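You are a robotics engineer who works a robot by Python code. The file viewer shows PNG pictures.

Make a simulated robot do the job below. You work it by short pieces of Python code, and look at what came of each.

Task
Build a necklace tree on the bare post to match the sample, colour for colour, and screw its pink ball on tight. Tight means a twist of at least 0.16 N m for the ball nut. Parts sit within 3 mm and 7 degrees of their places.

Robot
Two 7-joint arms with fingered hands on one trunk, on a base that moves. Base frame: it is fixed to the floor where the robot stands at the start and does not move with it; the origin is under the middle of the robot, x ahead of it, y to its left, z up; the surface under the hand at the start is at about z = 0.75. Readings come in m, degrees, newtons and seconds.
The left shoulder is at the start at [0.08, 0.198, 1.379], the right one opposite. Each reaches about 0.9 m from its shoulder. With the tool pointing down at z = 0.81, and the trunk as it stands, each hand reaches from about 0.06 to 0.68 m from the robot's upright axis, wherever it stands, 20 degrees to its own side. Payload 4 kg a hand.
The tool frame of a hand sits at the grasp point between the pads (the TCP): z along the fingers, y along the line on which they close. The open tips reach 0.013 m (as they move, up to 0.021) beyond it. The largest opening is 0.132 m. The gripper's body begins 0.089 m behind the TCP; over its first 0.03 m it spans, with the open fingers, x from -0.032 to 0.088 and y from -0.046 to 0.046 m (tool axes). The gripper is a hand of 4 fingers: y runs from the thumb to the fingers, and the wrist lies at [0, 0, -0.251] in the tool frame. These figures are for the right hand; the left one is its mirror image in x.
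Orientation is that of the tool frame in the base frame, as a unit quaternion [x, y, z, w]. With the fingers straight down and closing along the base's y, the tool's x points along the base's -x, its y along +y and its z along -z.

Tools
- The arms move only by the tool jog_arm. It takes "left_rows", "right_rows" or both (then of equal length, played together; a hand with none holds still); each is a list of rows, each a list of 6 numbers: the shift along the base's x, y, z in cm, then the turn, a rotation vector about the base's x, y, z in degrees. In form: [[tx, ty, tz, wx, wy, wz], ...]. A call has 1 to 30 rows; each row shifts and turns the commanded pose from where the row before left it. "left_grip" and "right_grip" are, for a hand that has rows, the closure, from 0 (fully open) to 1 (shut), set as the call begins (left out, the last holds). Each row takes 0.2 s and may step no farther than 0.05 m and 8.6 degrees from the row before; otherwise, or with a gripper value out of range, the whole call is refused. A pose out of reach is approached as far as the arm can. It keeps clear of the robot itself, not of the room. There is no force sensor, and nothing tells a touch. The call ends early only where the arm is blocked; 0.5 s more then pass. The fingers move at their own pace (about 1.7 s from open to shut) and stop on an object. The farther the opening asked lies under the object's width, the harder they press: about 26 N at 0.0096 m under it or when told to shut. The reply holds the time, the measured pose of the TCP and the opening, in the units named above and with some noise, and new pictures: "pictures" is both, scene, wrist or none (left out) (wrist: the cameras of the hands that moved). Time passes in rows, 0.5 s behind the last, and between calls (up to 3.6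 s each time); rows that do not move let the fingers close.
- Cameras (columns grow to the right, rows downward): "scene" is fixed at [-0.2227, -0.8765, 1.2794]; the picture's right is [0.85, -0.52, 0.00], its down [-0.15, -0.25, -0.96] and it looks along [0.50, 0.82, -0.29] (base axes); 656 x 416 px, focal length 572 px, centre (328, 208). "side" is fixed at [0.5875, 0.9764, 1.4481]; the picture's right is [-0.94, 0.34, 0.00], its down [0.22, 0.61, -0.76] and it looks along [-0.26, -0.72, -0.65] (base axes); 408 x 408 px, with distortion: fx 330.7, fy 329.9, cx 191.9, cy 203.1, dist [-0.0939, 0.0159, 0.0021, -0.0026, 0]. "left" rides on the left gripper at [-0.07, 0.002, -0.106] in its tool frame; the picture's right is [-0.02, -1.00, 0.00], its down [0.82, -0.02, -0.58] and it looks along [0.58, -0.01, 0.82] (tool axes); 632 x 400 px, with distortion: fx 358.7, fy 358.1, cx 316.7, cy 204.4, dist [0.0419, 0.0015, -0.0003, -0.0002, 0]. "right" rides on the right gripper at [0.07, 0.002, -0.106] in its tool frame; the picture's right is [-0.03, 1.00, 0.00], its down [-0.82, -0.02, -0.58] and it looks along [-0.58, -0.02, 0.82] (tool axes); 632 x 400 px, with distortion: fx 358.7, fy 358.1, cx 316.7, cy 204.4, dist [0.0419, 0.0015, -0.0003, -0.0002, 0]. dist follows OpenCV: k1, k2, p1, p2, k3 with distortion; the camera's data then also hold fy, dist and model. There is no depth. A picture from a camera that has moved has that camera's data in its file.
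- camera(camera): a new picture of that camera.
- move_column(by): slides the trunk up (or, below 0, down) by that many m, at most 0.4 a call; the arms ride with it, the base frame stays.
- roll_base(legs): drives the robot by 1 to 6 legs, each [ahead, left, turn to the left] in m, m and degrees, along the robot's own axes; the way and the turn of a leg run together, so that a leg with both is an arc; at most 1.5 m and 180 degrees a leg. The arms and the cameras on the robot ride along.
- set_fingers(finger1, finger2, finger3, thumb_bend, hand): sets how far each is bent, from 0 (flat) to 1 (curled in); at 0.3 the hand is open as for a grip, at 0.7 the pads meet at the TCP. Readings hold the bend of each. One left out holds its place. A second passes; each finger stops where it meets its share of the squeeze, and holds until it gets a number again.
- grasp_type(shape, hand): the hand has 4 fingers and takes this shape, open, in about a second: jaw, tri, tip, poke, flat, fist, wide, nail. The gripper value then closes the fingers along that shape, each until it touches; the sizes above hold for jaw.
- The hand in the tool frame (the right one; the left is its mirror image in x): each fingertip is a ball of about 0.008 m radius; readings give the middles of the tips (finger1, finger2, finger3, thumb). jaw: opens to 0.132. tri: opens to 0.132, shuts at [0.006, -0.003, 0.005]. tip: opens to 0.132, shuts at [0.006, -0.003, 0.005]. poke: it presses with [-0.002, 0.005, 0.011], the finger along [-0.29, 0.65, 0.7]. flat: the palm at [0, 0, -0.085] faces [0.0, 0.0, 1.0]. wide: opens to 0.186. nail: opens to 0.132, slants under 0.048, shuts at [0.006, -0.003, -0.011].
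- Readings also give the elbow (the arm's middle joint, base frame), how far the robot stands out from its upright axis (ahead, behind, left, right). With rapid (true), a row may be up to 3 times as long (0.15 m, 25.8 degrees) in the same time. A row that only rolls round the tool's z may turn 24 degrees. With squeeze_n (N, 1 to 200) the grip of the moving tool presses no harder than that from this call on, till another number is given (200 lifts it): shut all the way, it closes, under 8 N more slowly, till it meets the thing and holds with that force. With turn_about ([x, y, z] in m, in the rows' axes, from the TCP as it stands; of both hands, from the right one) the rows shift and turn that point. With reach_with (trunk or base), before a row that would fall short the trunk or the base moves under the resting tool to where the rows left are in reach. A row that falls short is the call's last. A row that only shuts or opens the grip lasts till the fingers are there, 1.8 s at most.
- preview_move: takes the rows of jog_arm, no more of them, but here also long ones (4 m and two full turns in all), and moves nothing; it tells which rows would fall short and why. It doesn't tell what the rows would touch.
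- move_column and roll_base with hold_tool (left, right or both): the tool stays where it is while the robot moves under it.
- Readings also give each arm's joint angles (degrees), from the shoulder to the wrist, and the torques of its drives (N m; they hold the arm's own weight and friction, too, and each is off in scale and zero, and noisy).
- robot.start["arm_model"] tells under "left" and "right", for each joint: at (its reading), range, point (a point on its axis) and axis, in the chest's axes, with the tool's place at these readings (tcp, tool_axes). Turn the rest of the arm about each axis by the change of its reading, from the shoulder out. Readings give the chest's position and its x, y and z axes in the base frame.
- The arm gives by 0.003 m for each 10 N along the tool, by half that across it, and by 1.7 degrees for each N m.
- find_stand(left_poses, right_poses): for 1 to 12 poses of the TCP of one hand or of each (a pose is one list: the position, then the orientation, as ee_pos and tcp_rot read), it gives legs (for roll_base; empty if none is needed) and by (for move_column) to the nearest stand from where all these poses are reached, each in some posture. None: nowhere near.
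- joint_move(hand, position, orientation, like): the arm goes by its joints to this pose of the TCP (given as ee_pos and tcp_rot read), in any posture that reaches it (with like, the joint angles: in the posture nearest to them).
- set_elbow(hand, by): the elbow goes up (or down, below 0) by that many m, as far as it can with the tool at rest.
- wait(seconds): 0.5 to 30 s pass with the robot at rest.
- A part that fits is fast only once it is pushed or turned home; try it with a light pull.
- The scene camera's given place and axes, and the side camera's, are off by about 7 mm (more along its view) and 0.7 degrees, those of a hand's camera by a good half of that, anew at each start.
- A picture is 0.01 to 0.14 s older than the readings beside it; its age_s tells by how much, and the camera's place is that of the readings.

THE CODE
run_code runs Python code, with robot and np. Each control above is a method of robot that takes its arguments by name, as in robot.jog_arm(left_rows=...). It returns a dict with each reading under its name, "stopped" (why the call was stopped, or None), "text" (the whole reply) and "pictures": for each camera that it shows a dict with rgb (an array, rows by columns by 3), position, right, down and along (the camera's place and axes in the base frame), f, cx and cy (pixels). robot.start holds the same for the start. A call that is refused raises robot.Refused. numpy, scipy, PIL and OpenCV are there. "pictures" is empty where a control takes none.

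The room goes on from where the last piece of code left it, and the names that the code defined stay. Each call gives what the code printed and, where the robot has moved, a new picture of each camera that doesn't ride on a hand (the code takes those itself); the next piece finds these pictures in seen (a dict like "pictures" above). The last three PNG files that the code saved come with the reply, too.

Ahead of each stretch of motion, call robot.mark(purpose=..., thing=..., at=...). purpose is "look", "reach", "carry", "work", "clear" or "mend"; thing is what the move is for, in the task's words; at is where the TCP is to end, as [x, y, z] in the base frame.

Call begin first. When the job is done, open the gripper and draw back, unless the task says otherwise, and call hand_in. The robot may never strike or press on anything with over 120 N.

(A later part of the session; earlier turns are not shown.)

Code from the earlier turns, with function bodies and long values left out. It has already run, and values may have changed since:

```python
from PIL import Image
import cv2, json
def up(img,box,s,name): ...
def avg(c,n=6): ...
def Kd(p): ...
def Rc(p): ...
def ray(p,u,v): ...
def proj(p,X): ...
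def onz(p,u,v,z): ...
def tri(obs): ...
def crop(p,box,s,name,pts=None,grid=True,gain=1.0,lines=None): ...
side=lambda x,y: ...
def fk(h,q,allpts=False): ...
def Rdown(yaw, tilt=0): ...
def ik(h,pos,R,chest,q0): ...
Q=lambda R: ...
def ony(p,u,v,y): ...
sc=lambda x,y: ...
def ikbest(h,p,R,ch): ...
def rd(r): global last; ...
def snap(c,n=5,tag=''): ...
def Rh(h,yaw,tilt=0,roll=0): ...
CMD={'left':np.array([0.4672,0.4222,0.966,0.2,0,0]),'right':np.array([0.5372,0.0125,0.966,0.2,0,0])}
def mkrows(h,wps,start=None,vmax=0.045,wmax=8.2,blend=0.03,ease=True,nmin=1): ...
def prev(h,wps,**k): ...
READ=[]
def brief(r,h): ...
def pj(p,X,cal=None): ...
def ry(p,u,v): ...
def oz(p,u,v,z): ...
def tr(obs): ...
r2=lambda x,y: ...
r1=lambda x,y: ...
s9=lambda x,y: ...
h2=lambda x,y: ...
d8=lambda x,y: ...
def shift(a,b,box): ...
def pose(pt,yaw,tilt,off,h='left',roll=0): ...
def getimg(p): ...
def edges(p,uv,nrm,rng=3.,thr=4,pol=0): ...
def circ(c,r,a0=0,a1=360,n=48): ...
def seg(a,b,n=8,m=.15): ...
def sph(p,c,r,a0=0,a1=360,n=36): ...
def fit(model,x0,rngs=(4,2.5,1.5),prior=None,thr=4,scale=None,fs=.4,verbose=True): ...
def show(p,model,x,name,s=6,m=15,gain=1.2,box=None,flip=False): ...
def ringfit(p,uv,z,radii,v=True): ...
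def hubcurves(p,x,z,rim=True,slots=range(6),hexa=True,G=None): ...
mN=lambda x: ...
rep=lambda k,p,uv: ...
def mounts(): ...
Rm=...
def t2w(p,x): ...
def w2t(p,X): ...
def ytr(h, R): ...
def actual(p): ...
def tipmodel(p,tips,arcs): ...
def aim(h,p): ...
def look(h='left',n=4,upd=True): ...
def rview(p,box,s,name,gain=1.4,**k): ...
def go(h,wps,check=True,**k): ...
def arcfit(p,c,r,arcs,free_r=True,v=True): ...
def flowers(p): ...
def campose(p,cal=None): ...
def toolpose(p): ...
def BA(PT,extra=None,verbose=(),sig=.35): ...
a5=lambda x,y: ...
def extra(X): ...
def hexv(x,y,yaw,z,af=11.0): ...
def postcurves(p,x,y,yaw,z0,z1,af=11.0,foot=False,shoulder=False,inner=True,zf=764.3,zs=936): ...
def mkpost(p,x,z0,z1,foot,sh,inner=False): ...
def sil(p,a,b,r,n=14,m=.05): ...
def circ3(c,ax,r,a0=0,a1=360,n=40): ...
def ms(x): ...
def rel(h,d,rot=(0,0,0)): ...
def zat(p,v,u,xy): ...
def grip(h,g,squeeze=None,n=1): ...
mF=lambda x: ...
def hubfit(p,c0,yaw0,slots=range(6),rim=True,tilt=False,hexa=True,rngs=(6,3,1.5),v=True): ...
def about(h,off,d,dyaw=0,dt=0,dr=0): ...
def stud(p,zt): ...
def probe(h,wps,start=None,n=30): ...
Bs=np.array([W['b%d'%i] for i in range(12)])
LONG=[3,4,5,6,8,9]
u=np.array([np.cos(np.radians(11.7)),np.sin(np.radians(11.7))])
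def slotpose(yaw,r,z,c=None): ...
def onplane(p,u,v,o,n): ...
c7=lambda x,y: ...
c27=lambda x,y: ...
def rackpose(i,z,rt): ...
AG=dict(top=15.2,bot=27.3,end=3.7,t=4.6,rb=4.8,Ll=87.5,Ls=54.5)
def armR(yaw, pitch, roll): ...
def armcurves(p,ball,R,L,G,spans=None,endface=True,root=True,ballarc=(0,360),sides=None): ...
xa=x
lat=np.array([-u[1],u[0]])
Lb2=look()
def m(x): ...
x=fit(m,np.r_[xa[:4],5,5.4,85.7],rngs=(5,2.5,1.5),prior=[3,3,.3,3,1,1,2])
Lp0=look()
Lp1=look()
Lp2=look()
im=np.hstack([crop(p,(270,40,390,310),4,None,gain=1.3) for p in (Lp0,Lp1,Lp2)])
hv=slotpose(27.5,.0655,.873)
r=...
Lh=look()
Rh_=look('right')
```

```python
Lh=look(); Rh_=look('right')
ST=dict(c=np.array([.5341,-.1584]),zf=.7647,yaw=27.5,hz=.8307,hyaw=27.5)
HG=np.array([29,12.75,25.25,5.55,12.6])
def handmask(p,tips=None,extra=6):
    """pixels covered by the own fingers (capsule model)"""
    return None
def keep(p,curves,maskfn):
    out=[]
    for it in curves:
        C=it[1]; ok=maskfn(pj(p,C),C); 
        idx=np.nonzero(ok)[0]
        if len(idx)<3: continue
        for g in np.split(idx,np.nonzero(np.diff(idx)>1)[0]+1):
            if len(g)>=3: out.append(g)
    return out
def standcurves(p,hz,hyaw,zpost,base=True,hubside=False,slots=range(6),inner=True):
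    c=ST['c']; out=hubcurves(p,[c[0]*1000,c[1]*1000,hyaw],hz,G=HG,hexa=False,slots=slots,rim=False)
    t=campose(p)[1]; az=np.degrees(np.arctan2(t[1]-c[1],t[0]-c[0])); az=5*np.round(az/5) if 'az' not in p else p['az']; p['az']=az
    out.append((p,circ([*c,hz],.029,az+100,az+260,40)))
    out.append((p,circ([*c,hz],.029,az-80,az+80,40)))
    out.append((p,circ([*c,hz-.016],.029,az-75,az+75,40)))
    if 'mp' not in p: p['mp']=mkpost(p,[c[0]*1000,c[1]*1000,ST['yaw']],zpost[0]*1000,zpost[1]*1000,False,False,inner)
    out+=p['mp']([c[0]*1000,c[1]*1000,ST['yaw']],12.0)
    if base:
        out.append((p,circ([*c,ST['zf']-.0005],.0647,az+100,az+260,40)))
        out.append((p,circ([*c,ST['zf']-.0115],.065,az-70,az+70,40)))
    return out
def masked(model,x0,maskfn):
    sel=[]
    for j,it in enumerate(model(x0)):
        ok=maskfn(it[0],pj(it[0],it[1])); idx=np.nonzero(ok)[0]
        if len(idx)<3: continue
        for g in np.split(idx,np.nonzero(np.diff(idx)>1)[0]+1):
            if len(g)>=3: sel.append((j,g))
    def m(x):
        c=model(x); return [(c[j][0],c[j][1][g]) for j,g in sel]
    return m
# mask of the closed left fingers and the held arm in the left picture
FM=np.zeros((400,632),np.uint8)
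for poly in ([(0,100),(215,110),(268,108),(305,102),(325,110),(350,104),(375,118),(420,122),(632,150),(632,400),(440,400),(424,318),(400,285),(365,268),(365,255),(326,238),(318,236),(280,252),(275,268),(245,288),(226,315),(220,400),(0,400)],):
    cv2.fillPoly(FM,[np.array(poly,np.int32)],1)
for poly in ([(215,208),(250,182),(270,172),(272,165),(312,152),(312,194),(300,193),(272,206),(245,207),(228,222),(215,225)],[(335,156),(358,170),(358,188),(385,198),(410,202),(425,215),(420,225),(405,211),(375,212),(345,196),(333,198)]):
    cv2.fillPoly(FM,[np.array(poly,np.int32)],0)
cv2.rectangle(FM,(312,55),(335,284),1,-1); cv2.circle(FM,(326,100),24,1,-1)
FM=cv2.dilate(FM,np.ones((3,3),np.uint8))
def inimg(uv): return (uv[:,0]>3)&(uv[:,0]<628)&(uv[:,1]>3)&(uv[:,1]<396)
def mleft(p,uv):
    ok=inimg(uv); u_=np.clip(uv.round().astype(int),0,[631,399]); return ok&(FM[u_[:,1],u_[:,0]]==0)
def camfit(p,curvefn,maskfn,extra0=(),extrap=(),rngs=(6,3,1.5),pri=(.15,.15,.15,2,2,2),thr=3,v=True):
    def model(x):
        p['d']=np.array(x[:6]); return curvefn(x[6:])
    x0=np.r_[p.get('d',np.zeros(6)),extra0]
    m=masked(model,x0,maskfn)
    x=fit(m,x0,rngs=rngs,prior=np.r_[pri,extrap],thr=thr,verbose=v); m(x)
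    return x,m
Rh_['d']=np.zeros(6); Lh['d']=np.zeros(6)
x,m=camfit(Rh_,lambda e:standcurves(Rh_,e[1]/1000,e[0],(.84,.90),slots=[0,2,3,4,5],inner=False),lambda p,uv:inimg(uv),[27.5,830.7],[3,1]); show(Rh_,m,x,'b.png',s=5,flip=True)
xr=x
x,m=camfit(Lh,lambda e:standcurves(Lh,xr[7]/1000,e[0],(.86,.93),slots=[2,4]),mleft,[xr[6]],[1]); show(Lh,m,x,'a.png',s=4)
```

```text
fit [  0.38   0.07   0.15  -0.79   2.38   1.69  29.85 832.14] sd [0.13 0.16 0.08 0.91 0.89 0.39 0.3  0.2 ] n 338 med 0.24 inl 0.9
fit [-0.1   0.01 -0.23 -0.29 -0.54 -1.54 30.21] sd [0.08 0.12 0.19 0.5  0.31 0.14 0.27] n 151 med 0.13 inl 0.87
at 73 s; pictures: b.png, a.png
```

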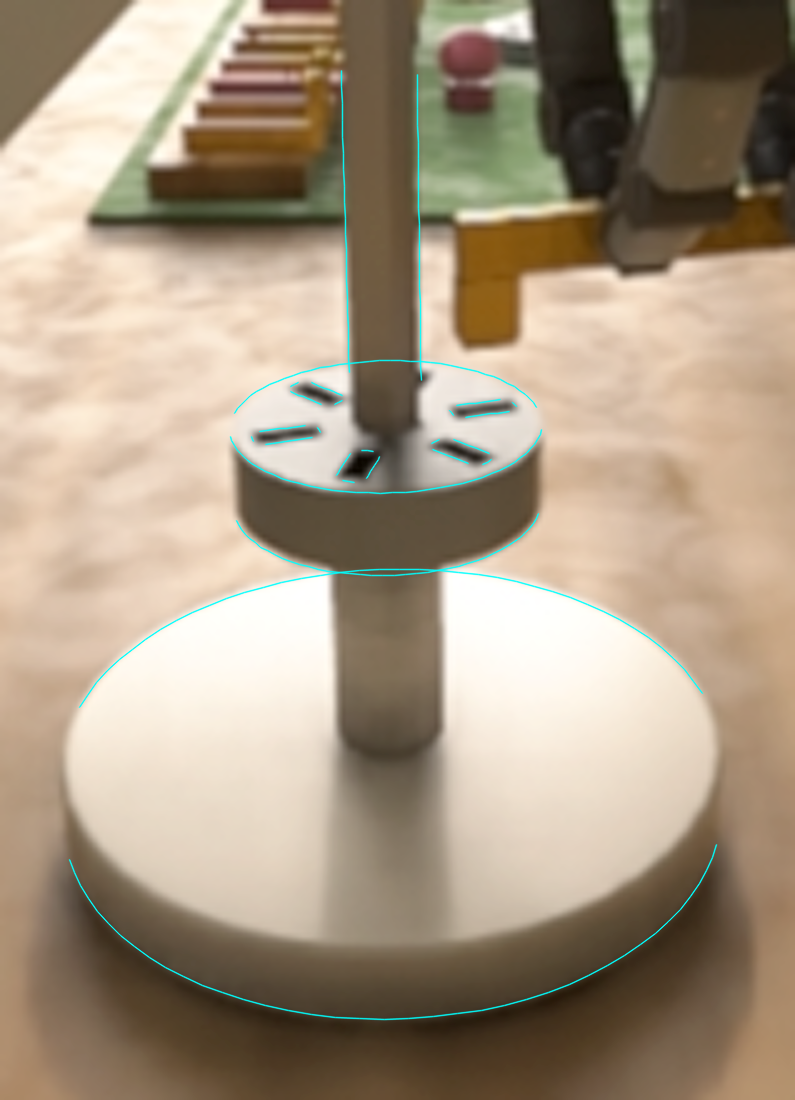

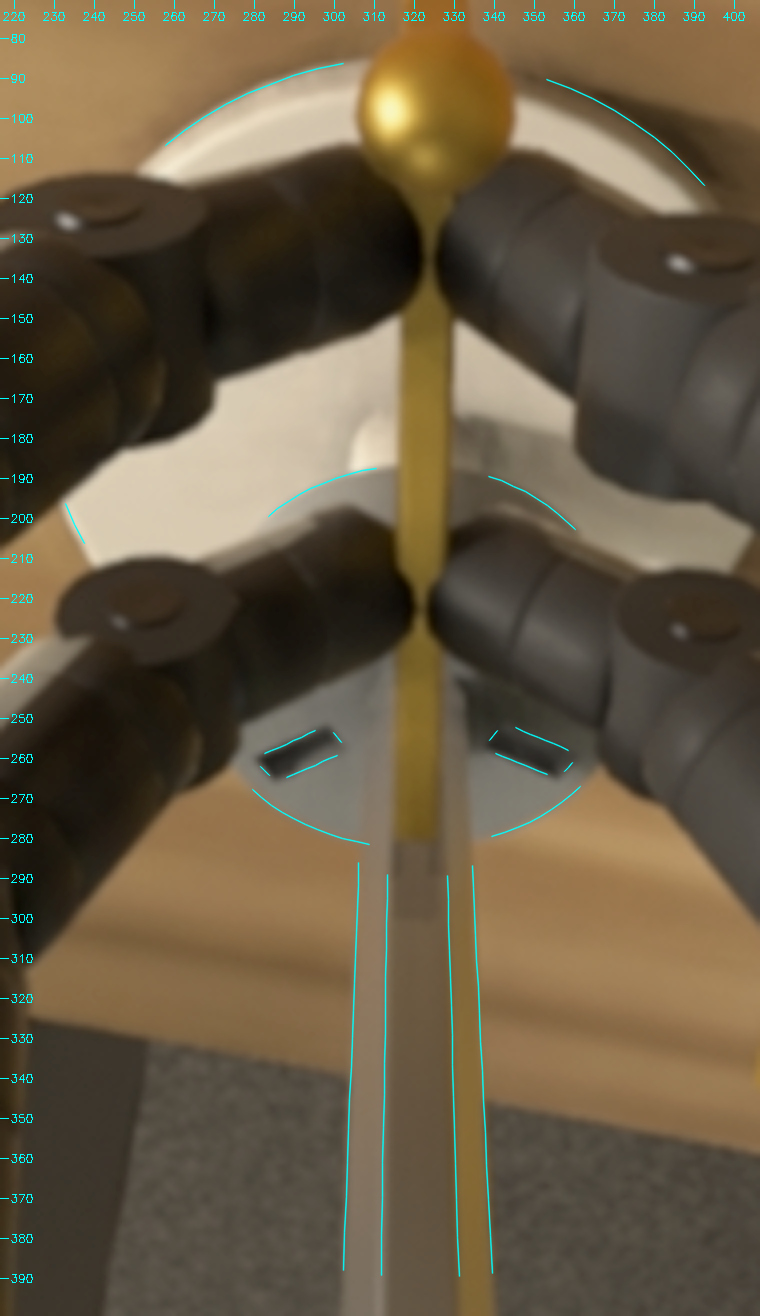

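```python
ST['hz']=xr[7]/1000; ST['hyaw']=30.0
AD=dict(w=12.,dep=14.,h=12.,t=4.8,sb=80.5,zb=27.3,rb=5.45,end=3.7,ch=3.)
def boxsil(cam,lo,hi):
    """silhouette edges of an axis box seen from cam (local coords): list of (axis,(sign a,sign b))"""
    vis={(i,s):(cam[i]>hi[i] if s>0 else cam[i]<lo[i]) for i in range(3) for s in(1,-1)}
    out=[]
    for ax in range(3):
        a,b=[i for i in range(3) if i!=ax]
        for sa in(1,-1):
            for sb in(1,-1):
                if vis[(a,sa)]!=vis[(b,sb)]: out.append((ax,a,sa,b,sb))
    return out
def armmodel(p,x0,long=True,parts=('plate','tab','ball'),ballarc=(150,390)):
    """x: origin(mm), yaw,pitch,roll ; returns model(x,D)"""
    R=armR(*x0[3:6]); cam=(campose(p)[1]*1000-x0[:3])@R
    def boxes(D):
        sb=D['sb'] if long else D['sb']-33
        return {'plate':(np.array([-D['w']/2,-D['t']/2,0]),np.array([sb+D['end'],D['t']/2,D['h']])),
                'tab':(np.array([-D['w']/2,-D['t']/2,-D['dep']]),np.array([D['w']/2,D['t']/2,0]))},sb
    B,_=boxes(AD); E={k:boxsil(cam,*B[k]) for k in B if k in parts}
    def model(x,D=None):
        D=AD if D is None else D; B,sb=boxes(D); R=armR(*x[3:6]); T=lambda q:(np.array(q)@R.T+x[:3])/1000; out=[]
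        for k in E:
            lo,hi=B[k]
            for ax,a,sa,b,sb_ in E[k]:
                A=lo.copy();Bq=lo.copy(); Bq[ax]=hi[ax]
                for q in(A,Bq): q[a]=hi[a] if sa>0 else lo[a]; q[b]=hi[b] if sb_>0 else lo[b]
                n=5;mm=.25
                if k=='plate':
                    if ax==0:
                        n=36;mm=.02
                        if A[2]==0: A[0]=D['w']/2+2
                        else: Bq[0]=sb-8
                    if ax==1 and (A[0]>0)==(A[2]>0): continue
                    if ax==2: n=8;mm=.15
                else:
                    if ax!=2 and A[2]==0: continue
                    if ax==2: A[2]+=D['ch']; n=8;mm=.1
                    else:
                        j=1-ax; A[j]-=np.sign(A[j])*1.0; Bq[j]=A[j]
                        if ax==1: continue
                        n=7;mm=.2
                out.append((p,seg(T(A),T(Bq),n,mm)))
        if 'ball' in parts: out.append((p,sph(p,T([sb,0,D['zb']]),D['rb']/1000,*ballarc,n=30)))
        return out
    return model
def fingermask(p,pl,tipy=.008,grow=0.0):
    """left hand's fingers as capsules, in picture p"""
    M=np.zeros(p['rgb'].shape[:2],np.uint8); t=campose(p)[1]
    for sx in(-.018,.018):
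        for sy in(1,-1):
            ch=np.array([[sx,sy*tipy+.001,.005],[sx,sy*(tipy+.018)+.001,-.011],[sx,sy*(tipy+.036),-.04],[sx,sy*.03,-.09]])
            for a,b in zip(ch[:-1],ch[1:]):
                for s in np.linspace(0,1,10):
                    X=t2w(pl,a*(1-s)+b*s); uv=pj(p,X)[0]
                    cv2.circle(M,(int(uv[0]),int(uv[1])),int((.0115+grow)*p['f']/np.linalg.norm(X-t)+1),1,-1)
    return M
FM2=np.zeros((400,632),np.uint8); cv2.rectangle(FM2,(290,112),(360,153),1,-1); cv2.rectangle(FM2,(290,194),(360,238),1,-1)
def frommask(M):
    def f(p,uv):
        u_=np.clip(uv.round().astype(int),0,[M.shape[1]-1,M.shape[0]-1]); return inimg(uv)&(M[u_[:,1],u_[:,0]]==0)
    return f
x0=np.r_[t2w(Lh,[.0475,.001,.015])*1000,27.4,0,0]
ml=armmodel(Lh,x0,parts=('plate','ball')); mr=armmodel(Rh_,x0,parts=('plate','tab'))
fl=frommask(FM2); fr=frommask(fingermask(Rh_,Lh))
ks=['w','dep','h','t','sb','zb','rb','end']
def mm(x):
    D=dict(AD,**dict(zip(ks,x[6:]))); return ml(x,D)+mr(x,D)
X0=np.r_[x0,[AD[k] for k in ks]]
m=masked(mm,X0,lambda p,uv:fl(p,uv) if p is Lh else fr(p,uv))
x=fit(m,X0,rngs=(5,3,2,1.5),prior=[3,3,3,2,2,2,.5,2,.3,.3,1.5,.7,.2,.5],thr=3)
show(Lh,m,x,'a.png',s=4); show(Rh_,m,x,'b.png',s=9,flip=True)
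def slotoff(x,yaw):
    a=np.radians(yaw); e=np.array([np.cos(a),np.sin(a),0]); n=np.array([-e[1],e[0],0])
    tip=x[:3]+armR(*x[3:6])@[0,0,-AD['dep']]; d=tip-(np.r_[ST['c'],ST['hz']]*1000+19*e)
    return np.array([d@e,d@n,d[2]])
print(dict(zip(ks,x[6:].round(2))),'off rad,lat,z',slotoff(x,30.0),'in tool',w2t(Lh,x[:3]/1000))
```

```text
fit [ 551.35 -148.59  859.32   28.23   -0.19    0.97   11.58   14.43   11.27    4.6    81.65   27.04    4.78    3.39] sd [0.06 0.06 0.16 0.04 0.24 0.14 0.13 0.2  0.19 0.05 0.32 0.73 0.06 0.28] n 139 med 0.1 inl 0.86
{'w': np.float64(11.58), 'dep': np.float64(14.43), 'h': np.float64(11.27), 't': np.float64(4.6), 'sb': np.float64(81.65), 'zb': np.float64(27.04), 'rb': np.float64(4.78), 'end': np.float64(3.39)} off rad,lat,z [ 0.8052  0.109  13.1764] in tool [0.0468 0.0006 0.0142]
at 73 s; pictures: a.png, b.png
```

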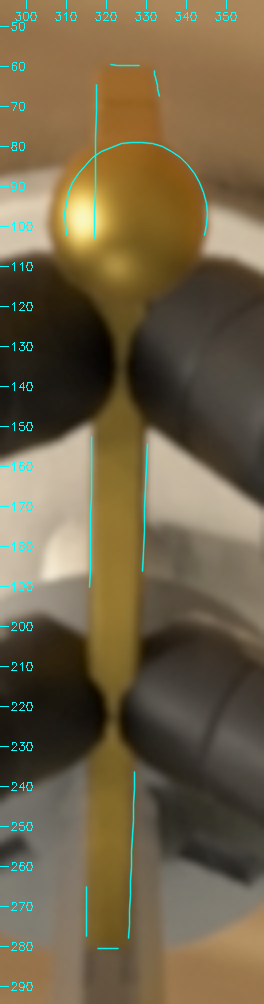

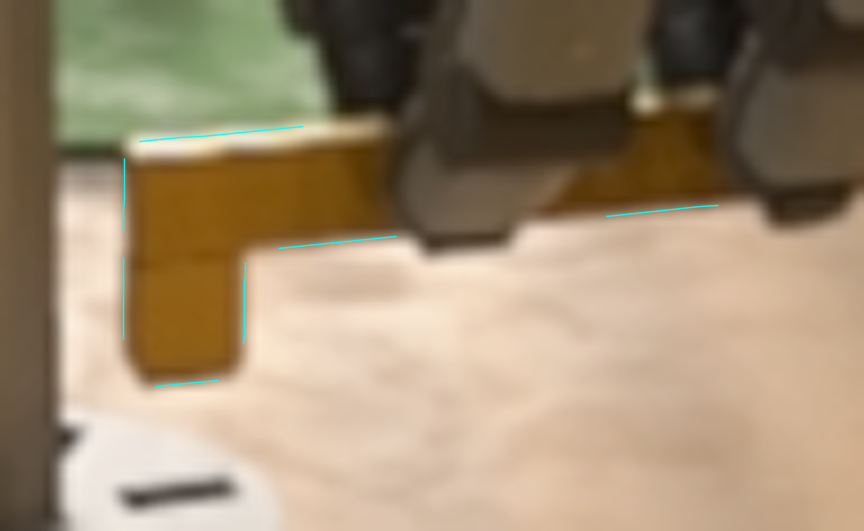

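```python
AD=dict(w=11.7,dep=14.5,h=11.5,t=4.65,sb=81.5,zb=27.1,rb=5.45,end=3.5,ch=3.)
def rl(yaw,rad=0,lat=0,z=0):
    a=np.radians(yaw); return np.array([rad*np.cos(a)-lat*np.sin(a),rad*np.sin(a)+lat*np.cos(a),z])
INH=w2t(Lh,x[:3]/1000)
def othermask(p,arms,hz):
    M=np.zeros(p['rgb'].shape[:2],np.uint8)
    for yaw,z,long in arms:
        L=104 if long else 71
        for lo,hi in (((13,-3.5,0),(L,3.5,13)),((L-10,-6,0),(L+2,6,33))):
            C=np.array([[a,b,c] for a in(lo[0],hi[0]) for b in(lo[1],hi[1]) for c in(lo[2],hi[2])])
            X=np.r_[ST['c'],z]+C@armR(yaw,0,0).T/1000
            R,t=campose(p)
            if ((X-t)@R[:,2]).min()<.02: continue
            cv2.fillConvexPoly(M,cv2.convexHull(pj(p,X).round().astype(np.int32)),1)
    return cv2.dilate(M,np.ones((3,3),np.uint8))
def postmask(p,z0,z1=.955,r=.008):
    M=np.zeros(p['rgb'].shape[:2],np.uint8); R,t=campose(p)
    X=np.vstack([circ([*ST['c'],z0],r,n=12),circ([*ST['c'],z1],r,n=12)]); 
    uv=pj(p,X); cv2.fillConvexPoly(M,cv2.convexHull(np.clip(uv,-2000,2000).round().astype(np.int32)),1); return M
PLACED=[]
def measure(yaw,long=True,hz=None,names=('a.png','b.png'),useR=True,inh=None,pics=None,hy_pri=2):
    global INH,Lm,Rm,xm
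    hz=ST['hz'] if hz is None else hz
    Lm,Rm=(look(),look('right')) if pics is None else pics
    inh=INH if inh is None else inh
    Rm['d']=np.zeros(6);Lm['d']=np.zeros(6)
    xo=np.r_[t2w(Lm,inh)*1000,actual(Lm)[3]+.6,0,0]
    held=othermask(Rm,[(yaw,xo[2]/1000,long),(yaw,xo[2]/1000-.015,False)],hz) 
    Mf=fingermask(Rm,Lm); Mo=othermask(Rm,PLACED,hz); Mp=postmask(Rm,hz)
    fR=frommask(Mf|Mo|held); fP=frommask(Mf|Mo|held|Mp)
    def rc(e):
        return standcurves(Rm,hz,e[0],(hz+.008,min(hz+.07,.935)),slots=[0,2,3,4,5],inner=False)
    xr,mR=camfit(Rm,rc,fR,[ST['hyaw']],[hy_pri],pri=(.4,.2,.2,2,2,2))
    MoL=othermask(Lm,PLACED,hz); fL=frommask(FM|MoL)
    xl,mL=camfit(Lm,lambda e:standcurves(Lm,hz,e[0],(hz+.02,min(hz+.095,.935))),fL,[xr[6]],[1.])
    ST['hyaw']=(xr[6]+xl[6])/2
    x0=np.r_[t2w(Lm,inh)*1000,actual(Lm)[3]+.6,0,0]
    ml=armmodel(Lm,x0,long,parts=('plate','ball'),ballarc=(160,380)); mr=armmodel(Rm,x0,long,parts=('plate','tab'))
    fl=frommask(FM2); fr=frommask(Mf|Mo)
    behind=np.cos(np.radians(yaw-285))<-.5
    if behind: fr=frommask(Mf|Mo|Mp)
    m=masked(lambda x:ml(x)+(mr(x) if useR else []),x0,lambda p,uv:fl(p,uv) if p is Lm else fr(p,uv))
    xm=fit(m,x0,rngs=(3,2,1.5),prior=[2,2,1,2,1,1],thr=3)
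    INH=w2t(Lm,xm[:3]/1000)
    sy=ST['hyaw']+60*np.round((yaw-ST['hyaw'])/60); off=slotoff2(xm,sy,hz)
    print('slot yaw %.1f arm yaw %.1f'%(sy,xm[3]),'OFF rad,lat,z',off.round(2),'inhand',(INH*1000).round(1))
    both=lambda _:mL(xl)+mR(xr)+m(xm)
    a=show(Lm,both,None,None,s=3,box=(230,40,420,380),gain=1.4)
    uv=pj(Rm,[*ST['c'],hz+.008])[0].astype(int)
    b=show(Rm,both,None,None,s=10,box=(uv[0]-46,uv[1]-42,uv[0]+46,uv[1]+60),flip=True,gain=1.4)
    Image.fromarray(np.hstack([a,b])).save(names[0])
    return off
def slotoff2(x,yaw,hz):
    a=np.radians(yaw); e=np.array([np.cos(a),np.sin(a),0]); n=np.array([-e[1],e[0],0])
    tip=x[:3]+armR(*x[3:6])@[0,0,-AD['dep']]; d=tip-(np.r_[ST['c'],hz]*1000+19*e)
    return np.array([d@e,d@n,d[2]])
r=go('left',[rel('left',rl(27.5,-.8,0,-10))],vmax=.006,post=1)
off=measure(27.5)
```

```text
left t 73.8 pos [0.5916, -0.1283, 0.8624] cmd [ 0.5913 -0.1287  0.863  27.5     0.      0.    ] w 0.0022 q [-21.3, 0.8, 63.8, 22.2, 32.8, -104.7, 171.4] stop None
fit [ 0.52  0.12  0.13 -1.03  3.06  2.25 30.46] sd [0.07 0.22 0.09 1.22 0.38 0.24 0.34] n 303 med 0.23 inl 0.87
fit [-0.02  0.06 -0.03 -0.19  0.71 -0.88 30.07] sd [0.09 0.09 0.13 0.34 0.35 0.15 0.22] n 139 med 0.14 inl 0.86
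fit [ 549.49 -150.36  848.71   28.19    0.45   -0.61] sd [0.05 0.06 0.09 0.05 0.08 0.18] n 130 med 0.25 inl 0.82
slot yaw 30.3 arm yaw 28.2 OFF rad,lat,z [-1.55 -0.98  2.07] inhand [46.7  0.3 14.4]
at 74 s; pictures: scene, side, a.png
```

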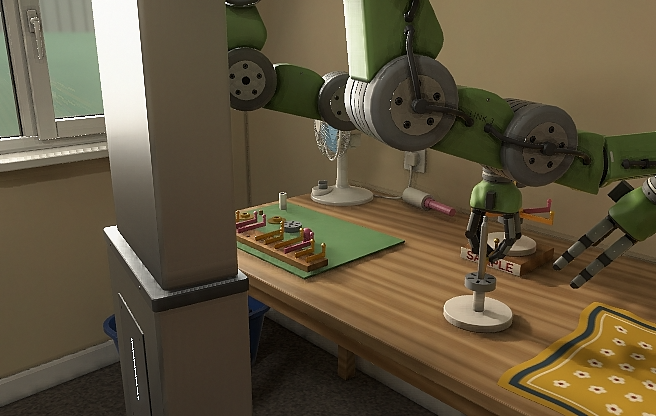

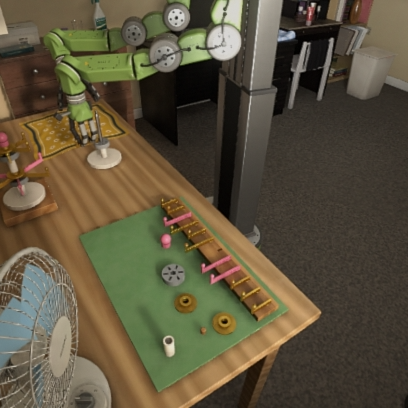

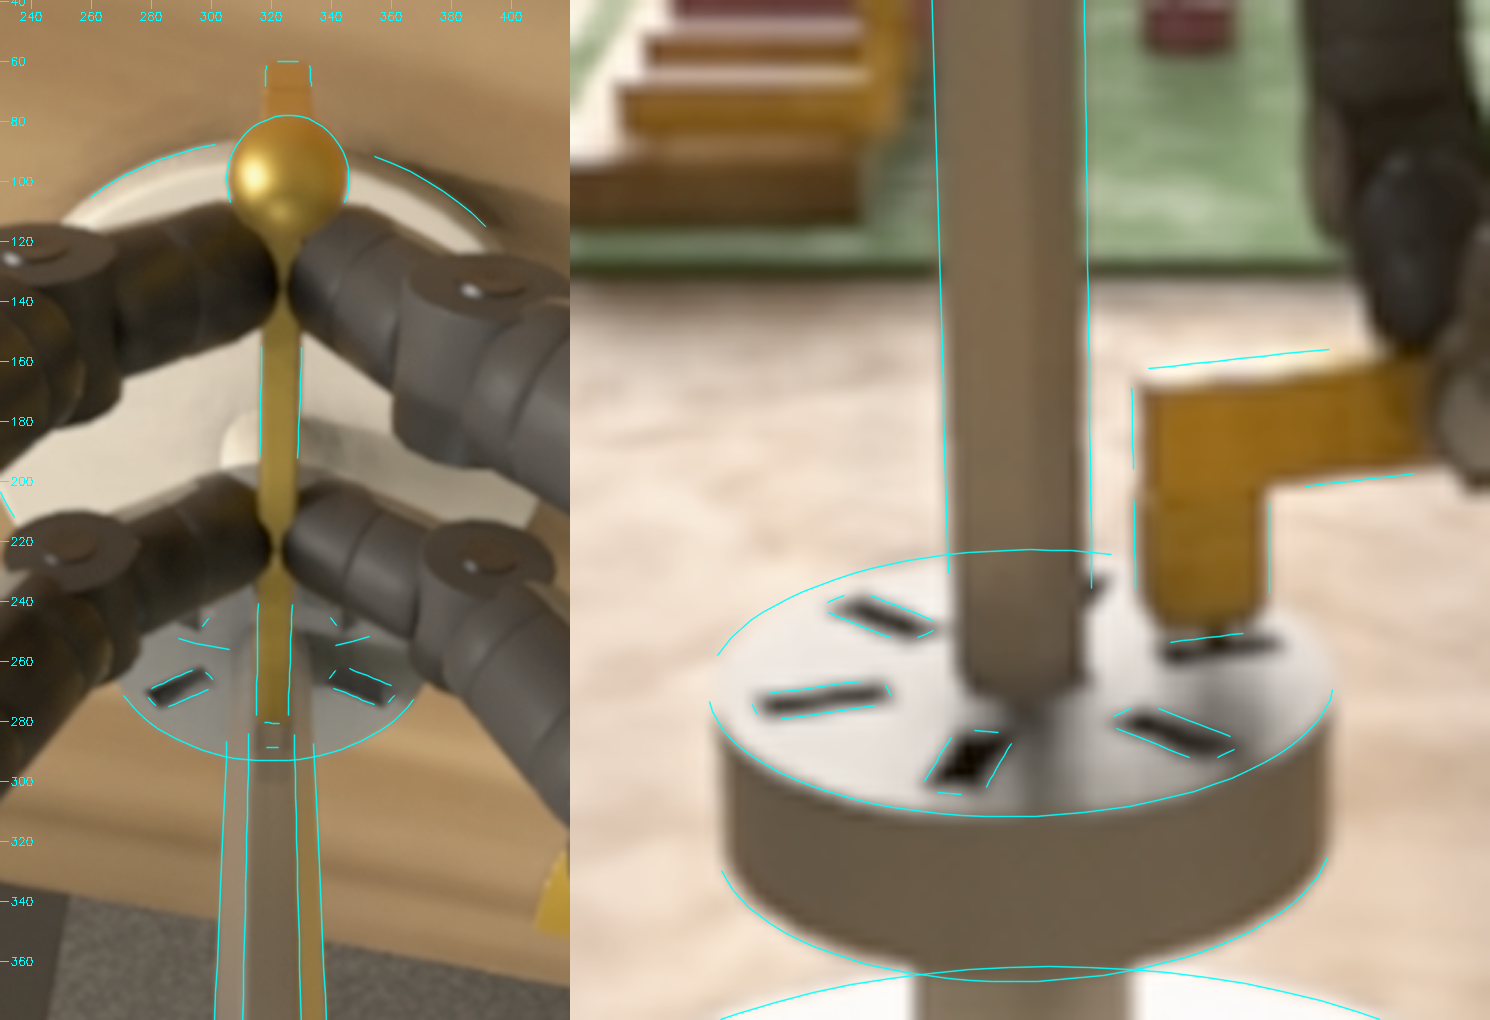

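```python
r=go('left',[rel('left',rl(30,1.2,.8,0))],post=1)
off=measure(27.5)
```

```text
left t 74.3 pos [0.5926, -0.128, 0.8607] cmd [ 0.5919 -0.1274  0.863  27.5     0.      0.    ] w 0.0022 q [-21.1, 1.0, 63.5, 22.1, 32.8, -104.5, 171.1] stop None
fit [ 0.53  0.11  0.12 -0.97  3.14  2.33 30.45] sd [0.07 0.21 0.09 1.19 0.39 0.23 0.35] n 302 med 0.23 inl 0.87
fit [ 0.03  0.08 -0.16 -0.07  0.08 -0.67 29.97] sd [0.1  0.13 0.2  0.52 0.36 0.16 0.29] n 142 med 0.17 inl 0.89
fit [ 550.67 -148.84  847.97   28.23    0.55   -0.32] sd [0.05 0.05 0.09 0.03 0.08 0.12] n 132 med 0.21 inl 0.89
slot yaw 30.2 arm yaw 28.2 OFF rad,lat,z [ 0.27 -0.17  1.33] inhand [46.7  0.4 14.5]
at 74 s; pictures: scene, side, a.png
```

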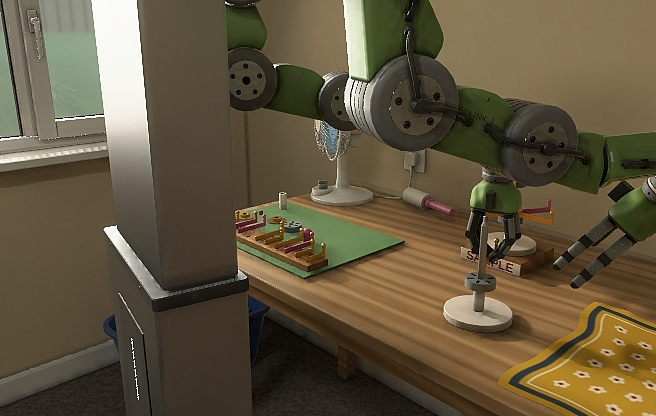

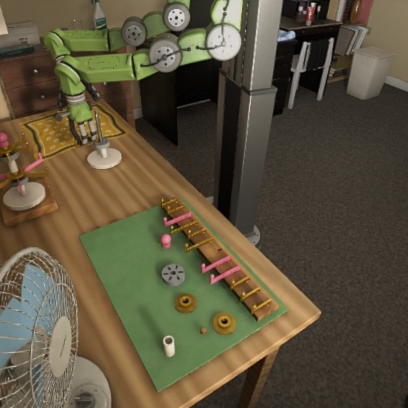

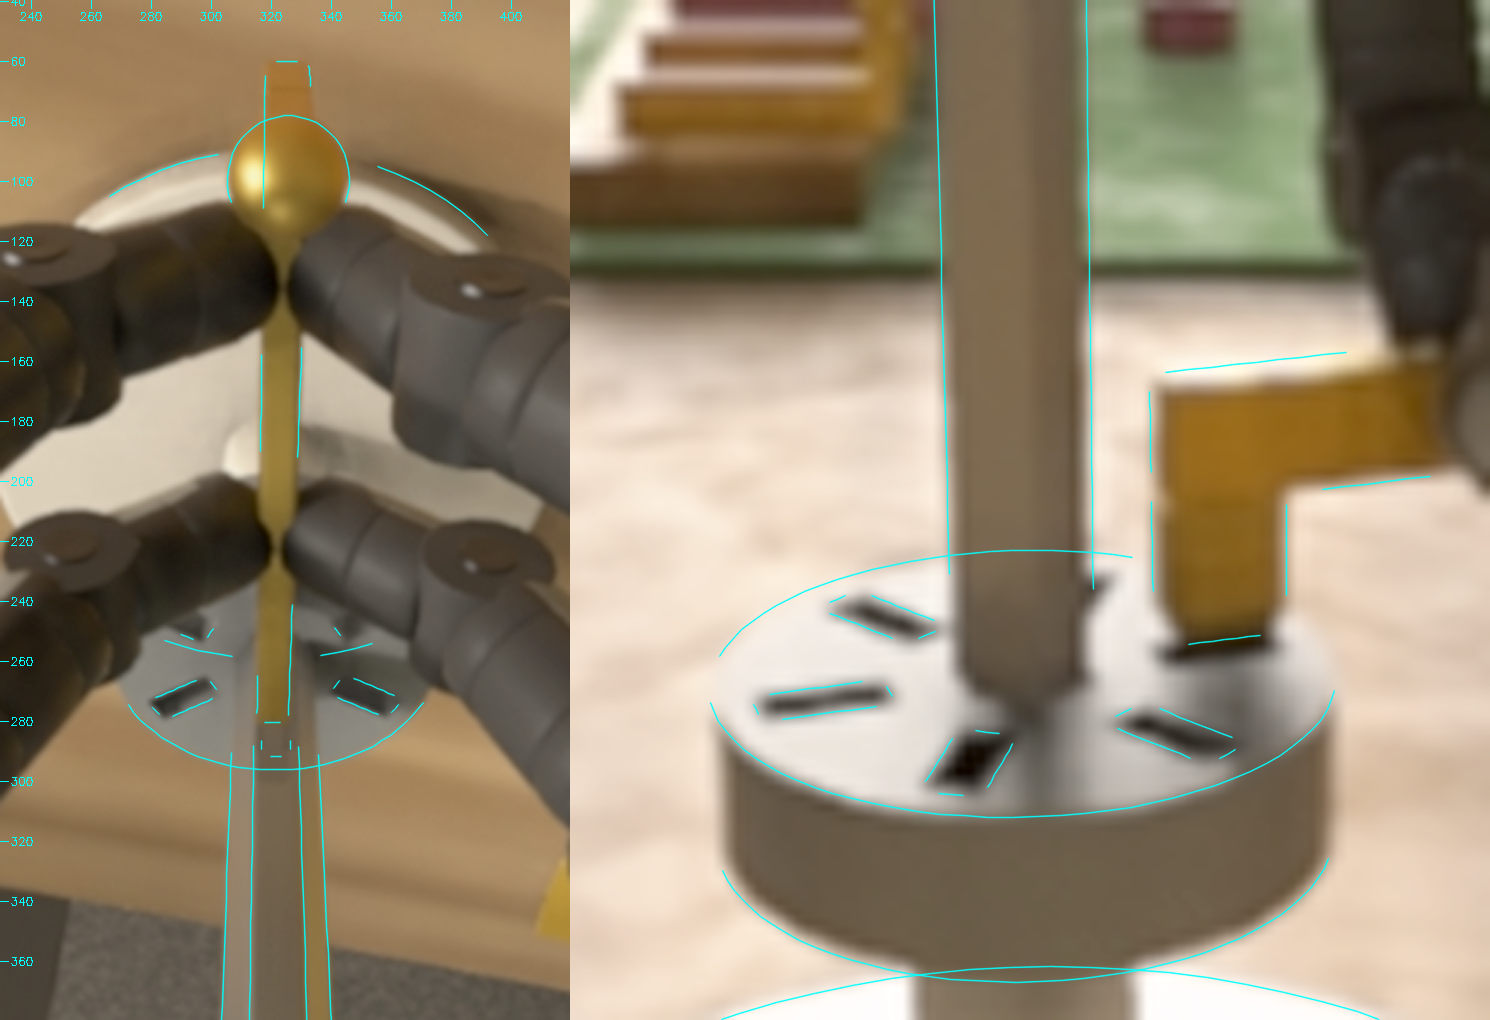

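```python
robot.mark(purpose="work",thing="long gold arm: tab into the hub's slot",at=[float(x) for x in CMD['left'][:3]-[0,0,.0165]])
r=go('left',[rel('left',rl(30,0,0,-8))],vmax=.003,post=1)
off=measure(27.5)
```

```text
left t 75.6 pos [0.5913, -0.1293, 0.8547] cmd [ 0.5919 -0.1274  0.855  27.5     0.      0.    ] w 0.0022 q [-21.2, 1.3, 62.4, 22.1, 32.2, -103.2, 170.6] stop None
fit [ 0.5   0.13  0.18 -1.23  3.07  2.15 29.77] sd [0.07 0.24 0.1  1.32 0.42 0.24 0.41] n 283 med 0.24 inl 0.93
fit [-0.18  0.01 -0.32 -0.98 -1.4   0.2  29.34] sd [0.1  0.13 0.21 0.52 0.35 0.23 0.28] n 172 med 0.23 inl 0.85
fit [ 550.2  -149.18  840.44   28.56    0.44   -0.3 ] sd [0.05 0.06 0.09 0.04 0.07 0.13] n 132 med 0.23 inl 0.82
slot yaw 29.6 arm yaw 28.6 OFF rad,lat,z [-0.33  0.   -6.2 ] inhand [46.5  0.3 14.3]
at 76 s; pictures: scene, side, a.png
```

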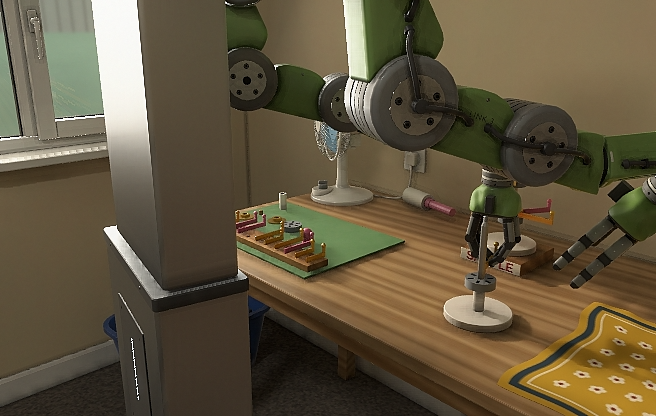

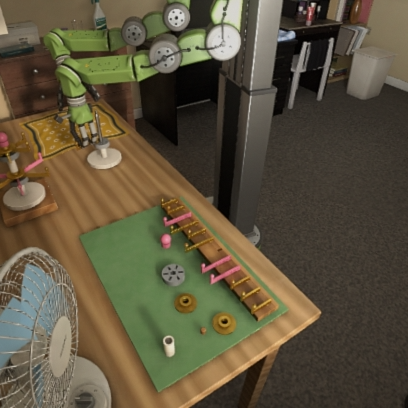

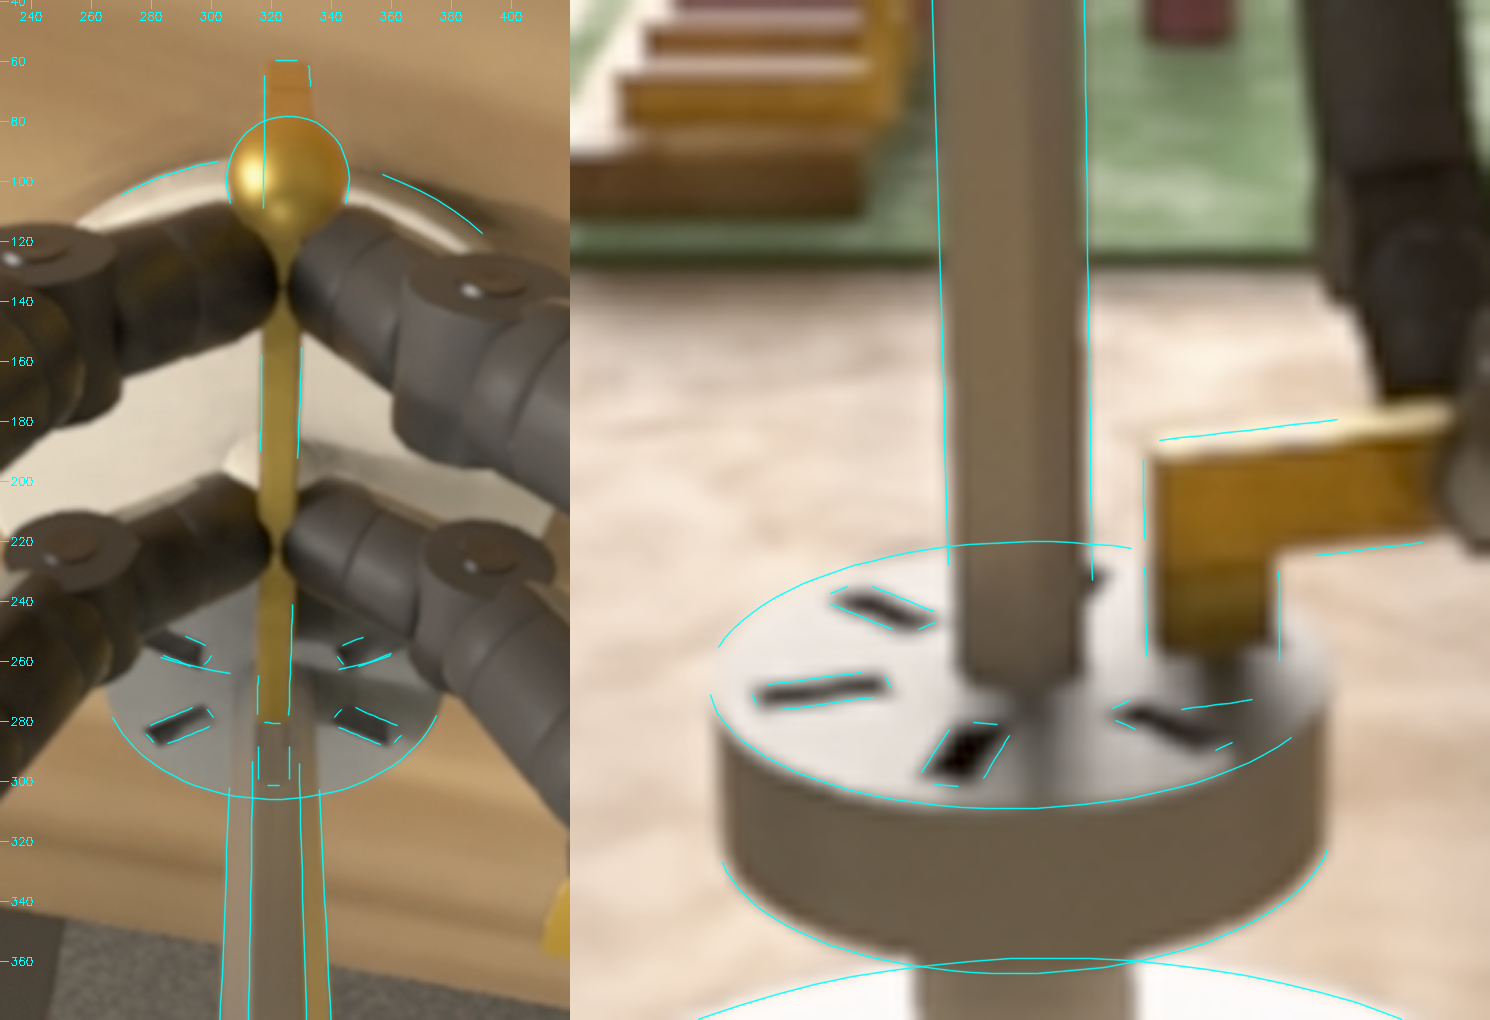

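```python
r=go('left',[rel('left',rl(30,0,0,-9.3))],vmax=.004,post=1); print(r['left_joint torques'])
off=measure(27.5)
```

```text
left t 76.8 pos [0.5927, -0.1289, 0.8444] cmd [ 0.5919 -0.1274  0.8457 27.5     0.      0.    ] w 0.0025 q [-21.1, 2.2, 60.5, 21.8, 31.4, -101.5, 169.8] stop None
[-0.13, 13.15, 10.72, 5.23, 0.05, -0.01, -0.05]
fit [ 0.32  0.1   0.11 -0.83  1.53  2.88 29.36] sd [0.07 0.2  0.08 1.13 0.39 0.26 0.39] n 272 med 0.26 inl 0.89
fit [ 0.33 -0.03 -0.14 -0.14  1.25  0.29 28.93] sd [0.09 0.11 0.18 0.44 0.31 0.21 0.24] n 164 med 0.23 inl 0.84
fit [ 549.91 -149.54  830.86   28.27    0.72   -0.07] sd [0.06 0.06 0.09 0.04 0.08 0.13] n 121 med 0.33 inl 0.67
slot yaw 29.1 arm yaw 28.3 OFF rad,lat,z [ -0.69   0.02 -15.78] inhand [46.7  0.4 14.3]
at 77 s; pictures: scene, side, a.png
```

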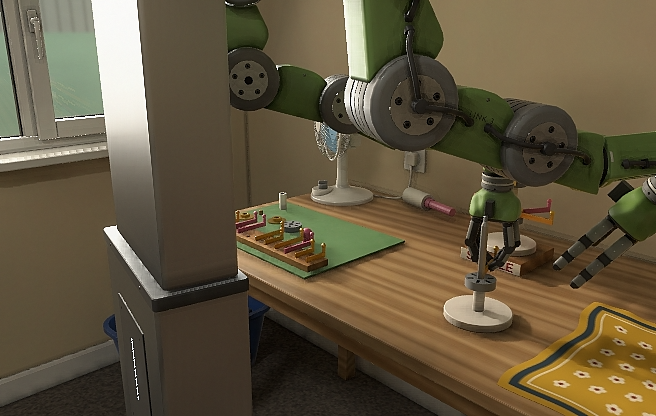

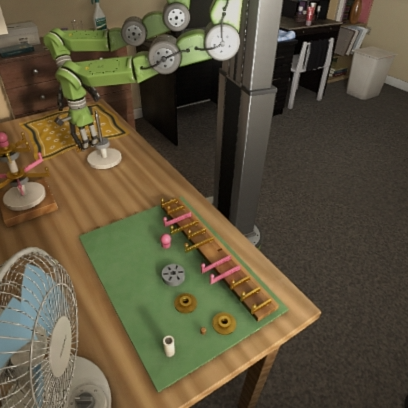

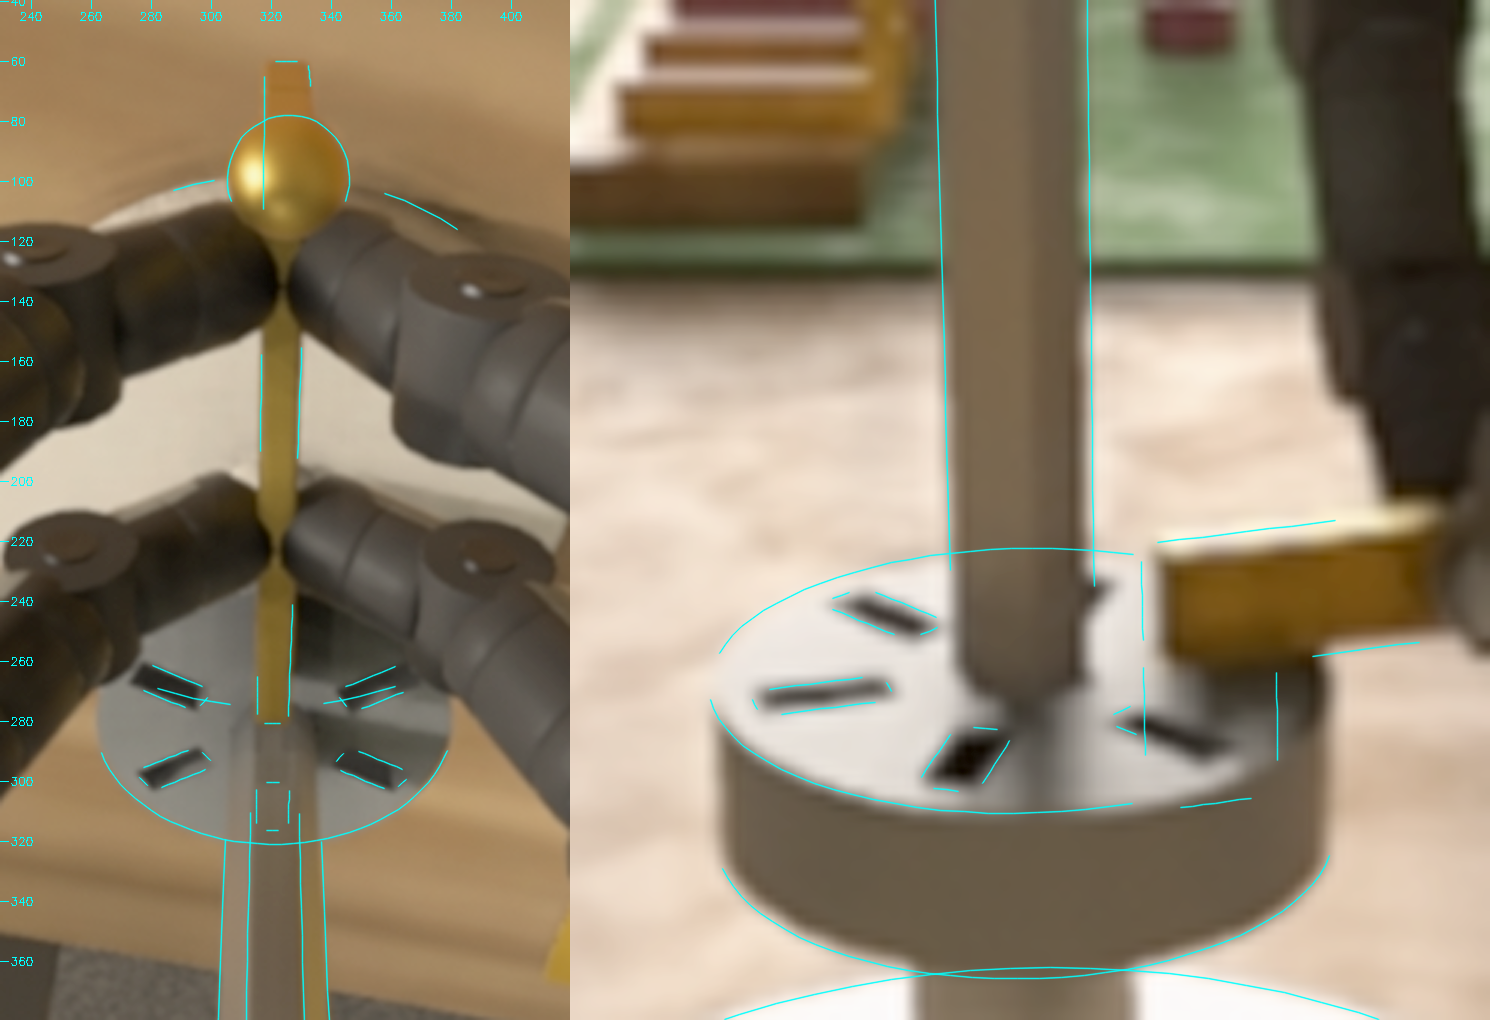

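```python
def go2(h,wps,rapid=False,grip=None,post=1,**k):
    """as go, with an option for quicker turning"""
    if not rapid: return go(h,wps,grip=grip,post=post,**k)
    rows,path=mkrows(h,wps,**k); rows=rows+[[0.]*6]*post
    assert len(rows)<=30,len(rows)
    t=robot.preview_move(**{h+'_rows':rows})['text']
    if 'every row is in reach' not in t: raise RuntimeError(t)
    a={h+'_rows':rows,'rapid':True}
    if grip is not None: a[h+'_grip']=grip
    r=rd(robot.jog_arm(**a)); CMD[h]=path[-1].copy(); brief(r,h)
    READ.append((h,CMD[h].copy(),{k:v for k,v in r.items() if k!='pictures'}))
    if r['stopped']:
        print(r['text']); p=snap(h,1); CMD[h]=actual(p); raise RuntimeError('stopped')
    return r
def rackfit(p,i,name='a.png',zprior=.4):
    long=i in LONG; sb=AD['sb'] if long else AD['sb']-33
    x0=np.r_[(Bs[i,:2]-u*sb/1000)*1000,Bs[i,2]*1000-AD['zb'],11.8,0,0]
    # first the ball alone, then the whole arm
    b=fit(lambda x:[(p,sph(p,np.r_[x,Bs[i,2]*1000]/1000,AD['rb']/1000))],Bs[i,:2]*1000,rngs=(9,5,3),prior=[3,3],fs=1.,verbose=False)
    x0[:2]+=b-Bs[i,:2]*1000
    ml=armmodel(p,x0,long,parts=('plate','ball'),ballarc=(0,360))
    x=fit(ml,x0,rngs=(4,2.5,1.5),prior=[2,2,zprior,1.5,.1,.1],thr=3)
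    if name: show(p,ml,x,name,s=3,m=50)
    return x
def grasp_error(p,x,rt):
    """where the TCP should go (mm, base frame) to hold the arm at radius rt"""
    R=armR(x[3],0,0); want=x[:3]+R@[rt*1000-19,-.5,AD['h']+3.5]
    return want-toolpose(p)[0]*1000
robot.mark(purpose="clear",thing="long gold arm",at=[float(x) for x in CMD['left'][:3]+[0,0,.06]])
r=grip('left',.865)
PLACED.append((29.,ST['hz'],True))
robot.mark(purpose="reach",thing="long pink arm",at=[float(x) for x in rackpose(4,.790,.066)[:3]])
c=CMD['left']
r=go('left',[c+[0,0,.05,0,0,0],[.58,.03,.90,23,0],[.38,.43,.875,12,0],rackpose(4,.828,.066)],blend=.025,vmax=.042,post=1)
Lr=look(); xk=rackfit(Lr,4); print(grasp_error(Lr,xk,.066))
Rm=look('right'); rview(Rm,(190,90,400,250),5,'b.png');
```

```text
grip 0.0182 jaw [[-0.0178, 0.0171, 0.0049], [0.0175, 0.0152, 0.0046], [0.0183, -0.0162, 0.0046], [-0.0185, -0.016, 0.0047]] None
left t 83.1 pos [0.3463, 0.483, 0.8269] cmd [ 0.3478  0.4849  0.828  11.7     0.      0.    ] w 0.0187 q [65.7, 7.6, 48.8, 28.0, 31.6, -101.5, 67.3] stop None
fit [300.69 475.53 776.07  11.59   0.06  -1.46] sd [0.12 0.06 0.2  0.05 0.12 0.15] n 128 med 0.31 inl 0.75
[  1.1863   1.7087 -35.801 ]
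at 83 s; pictures: scene, side, a.png, b.png
```

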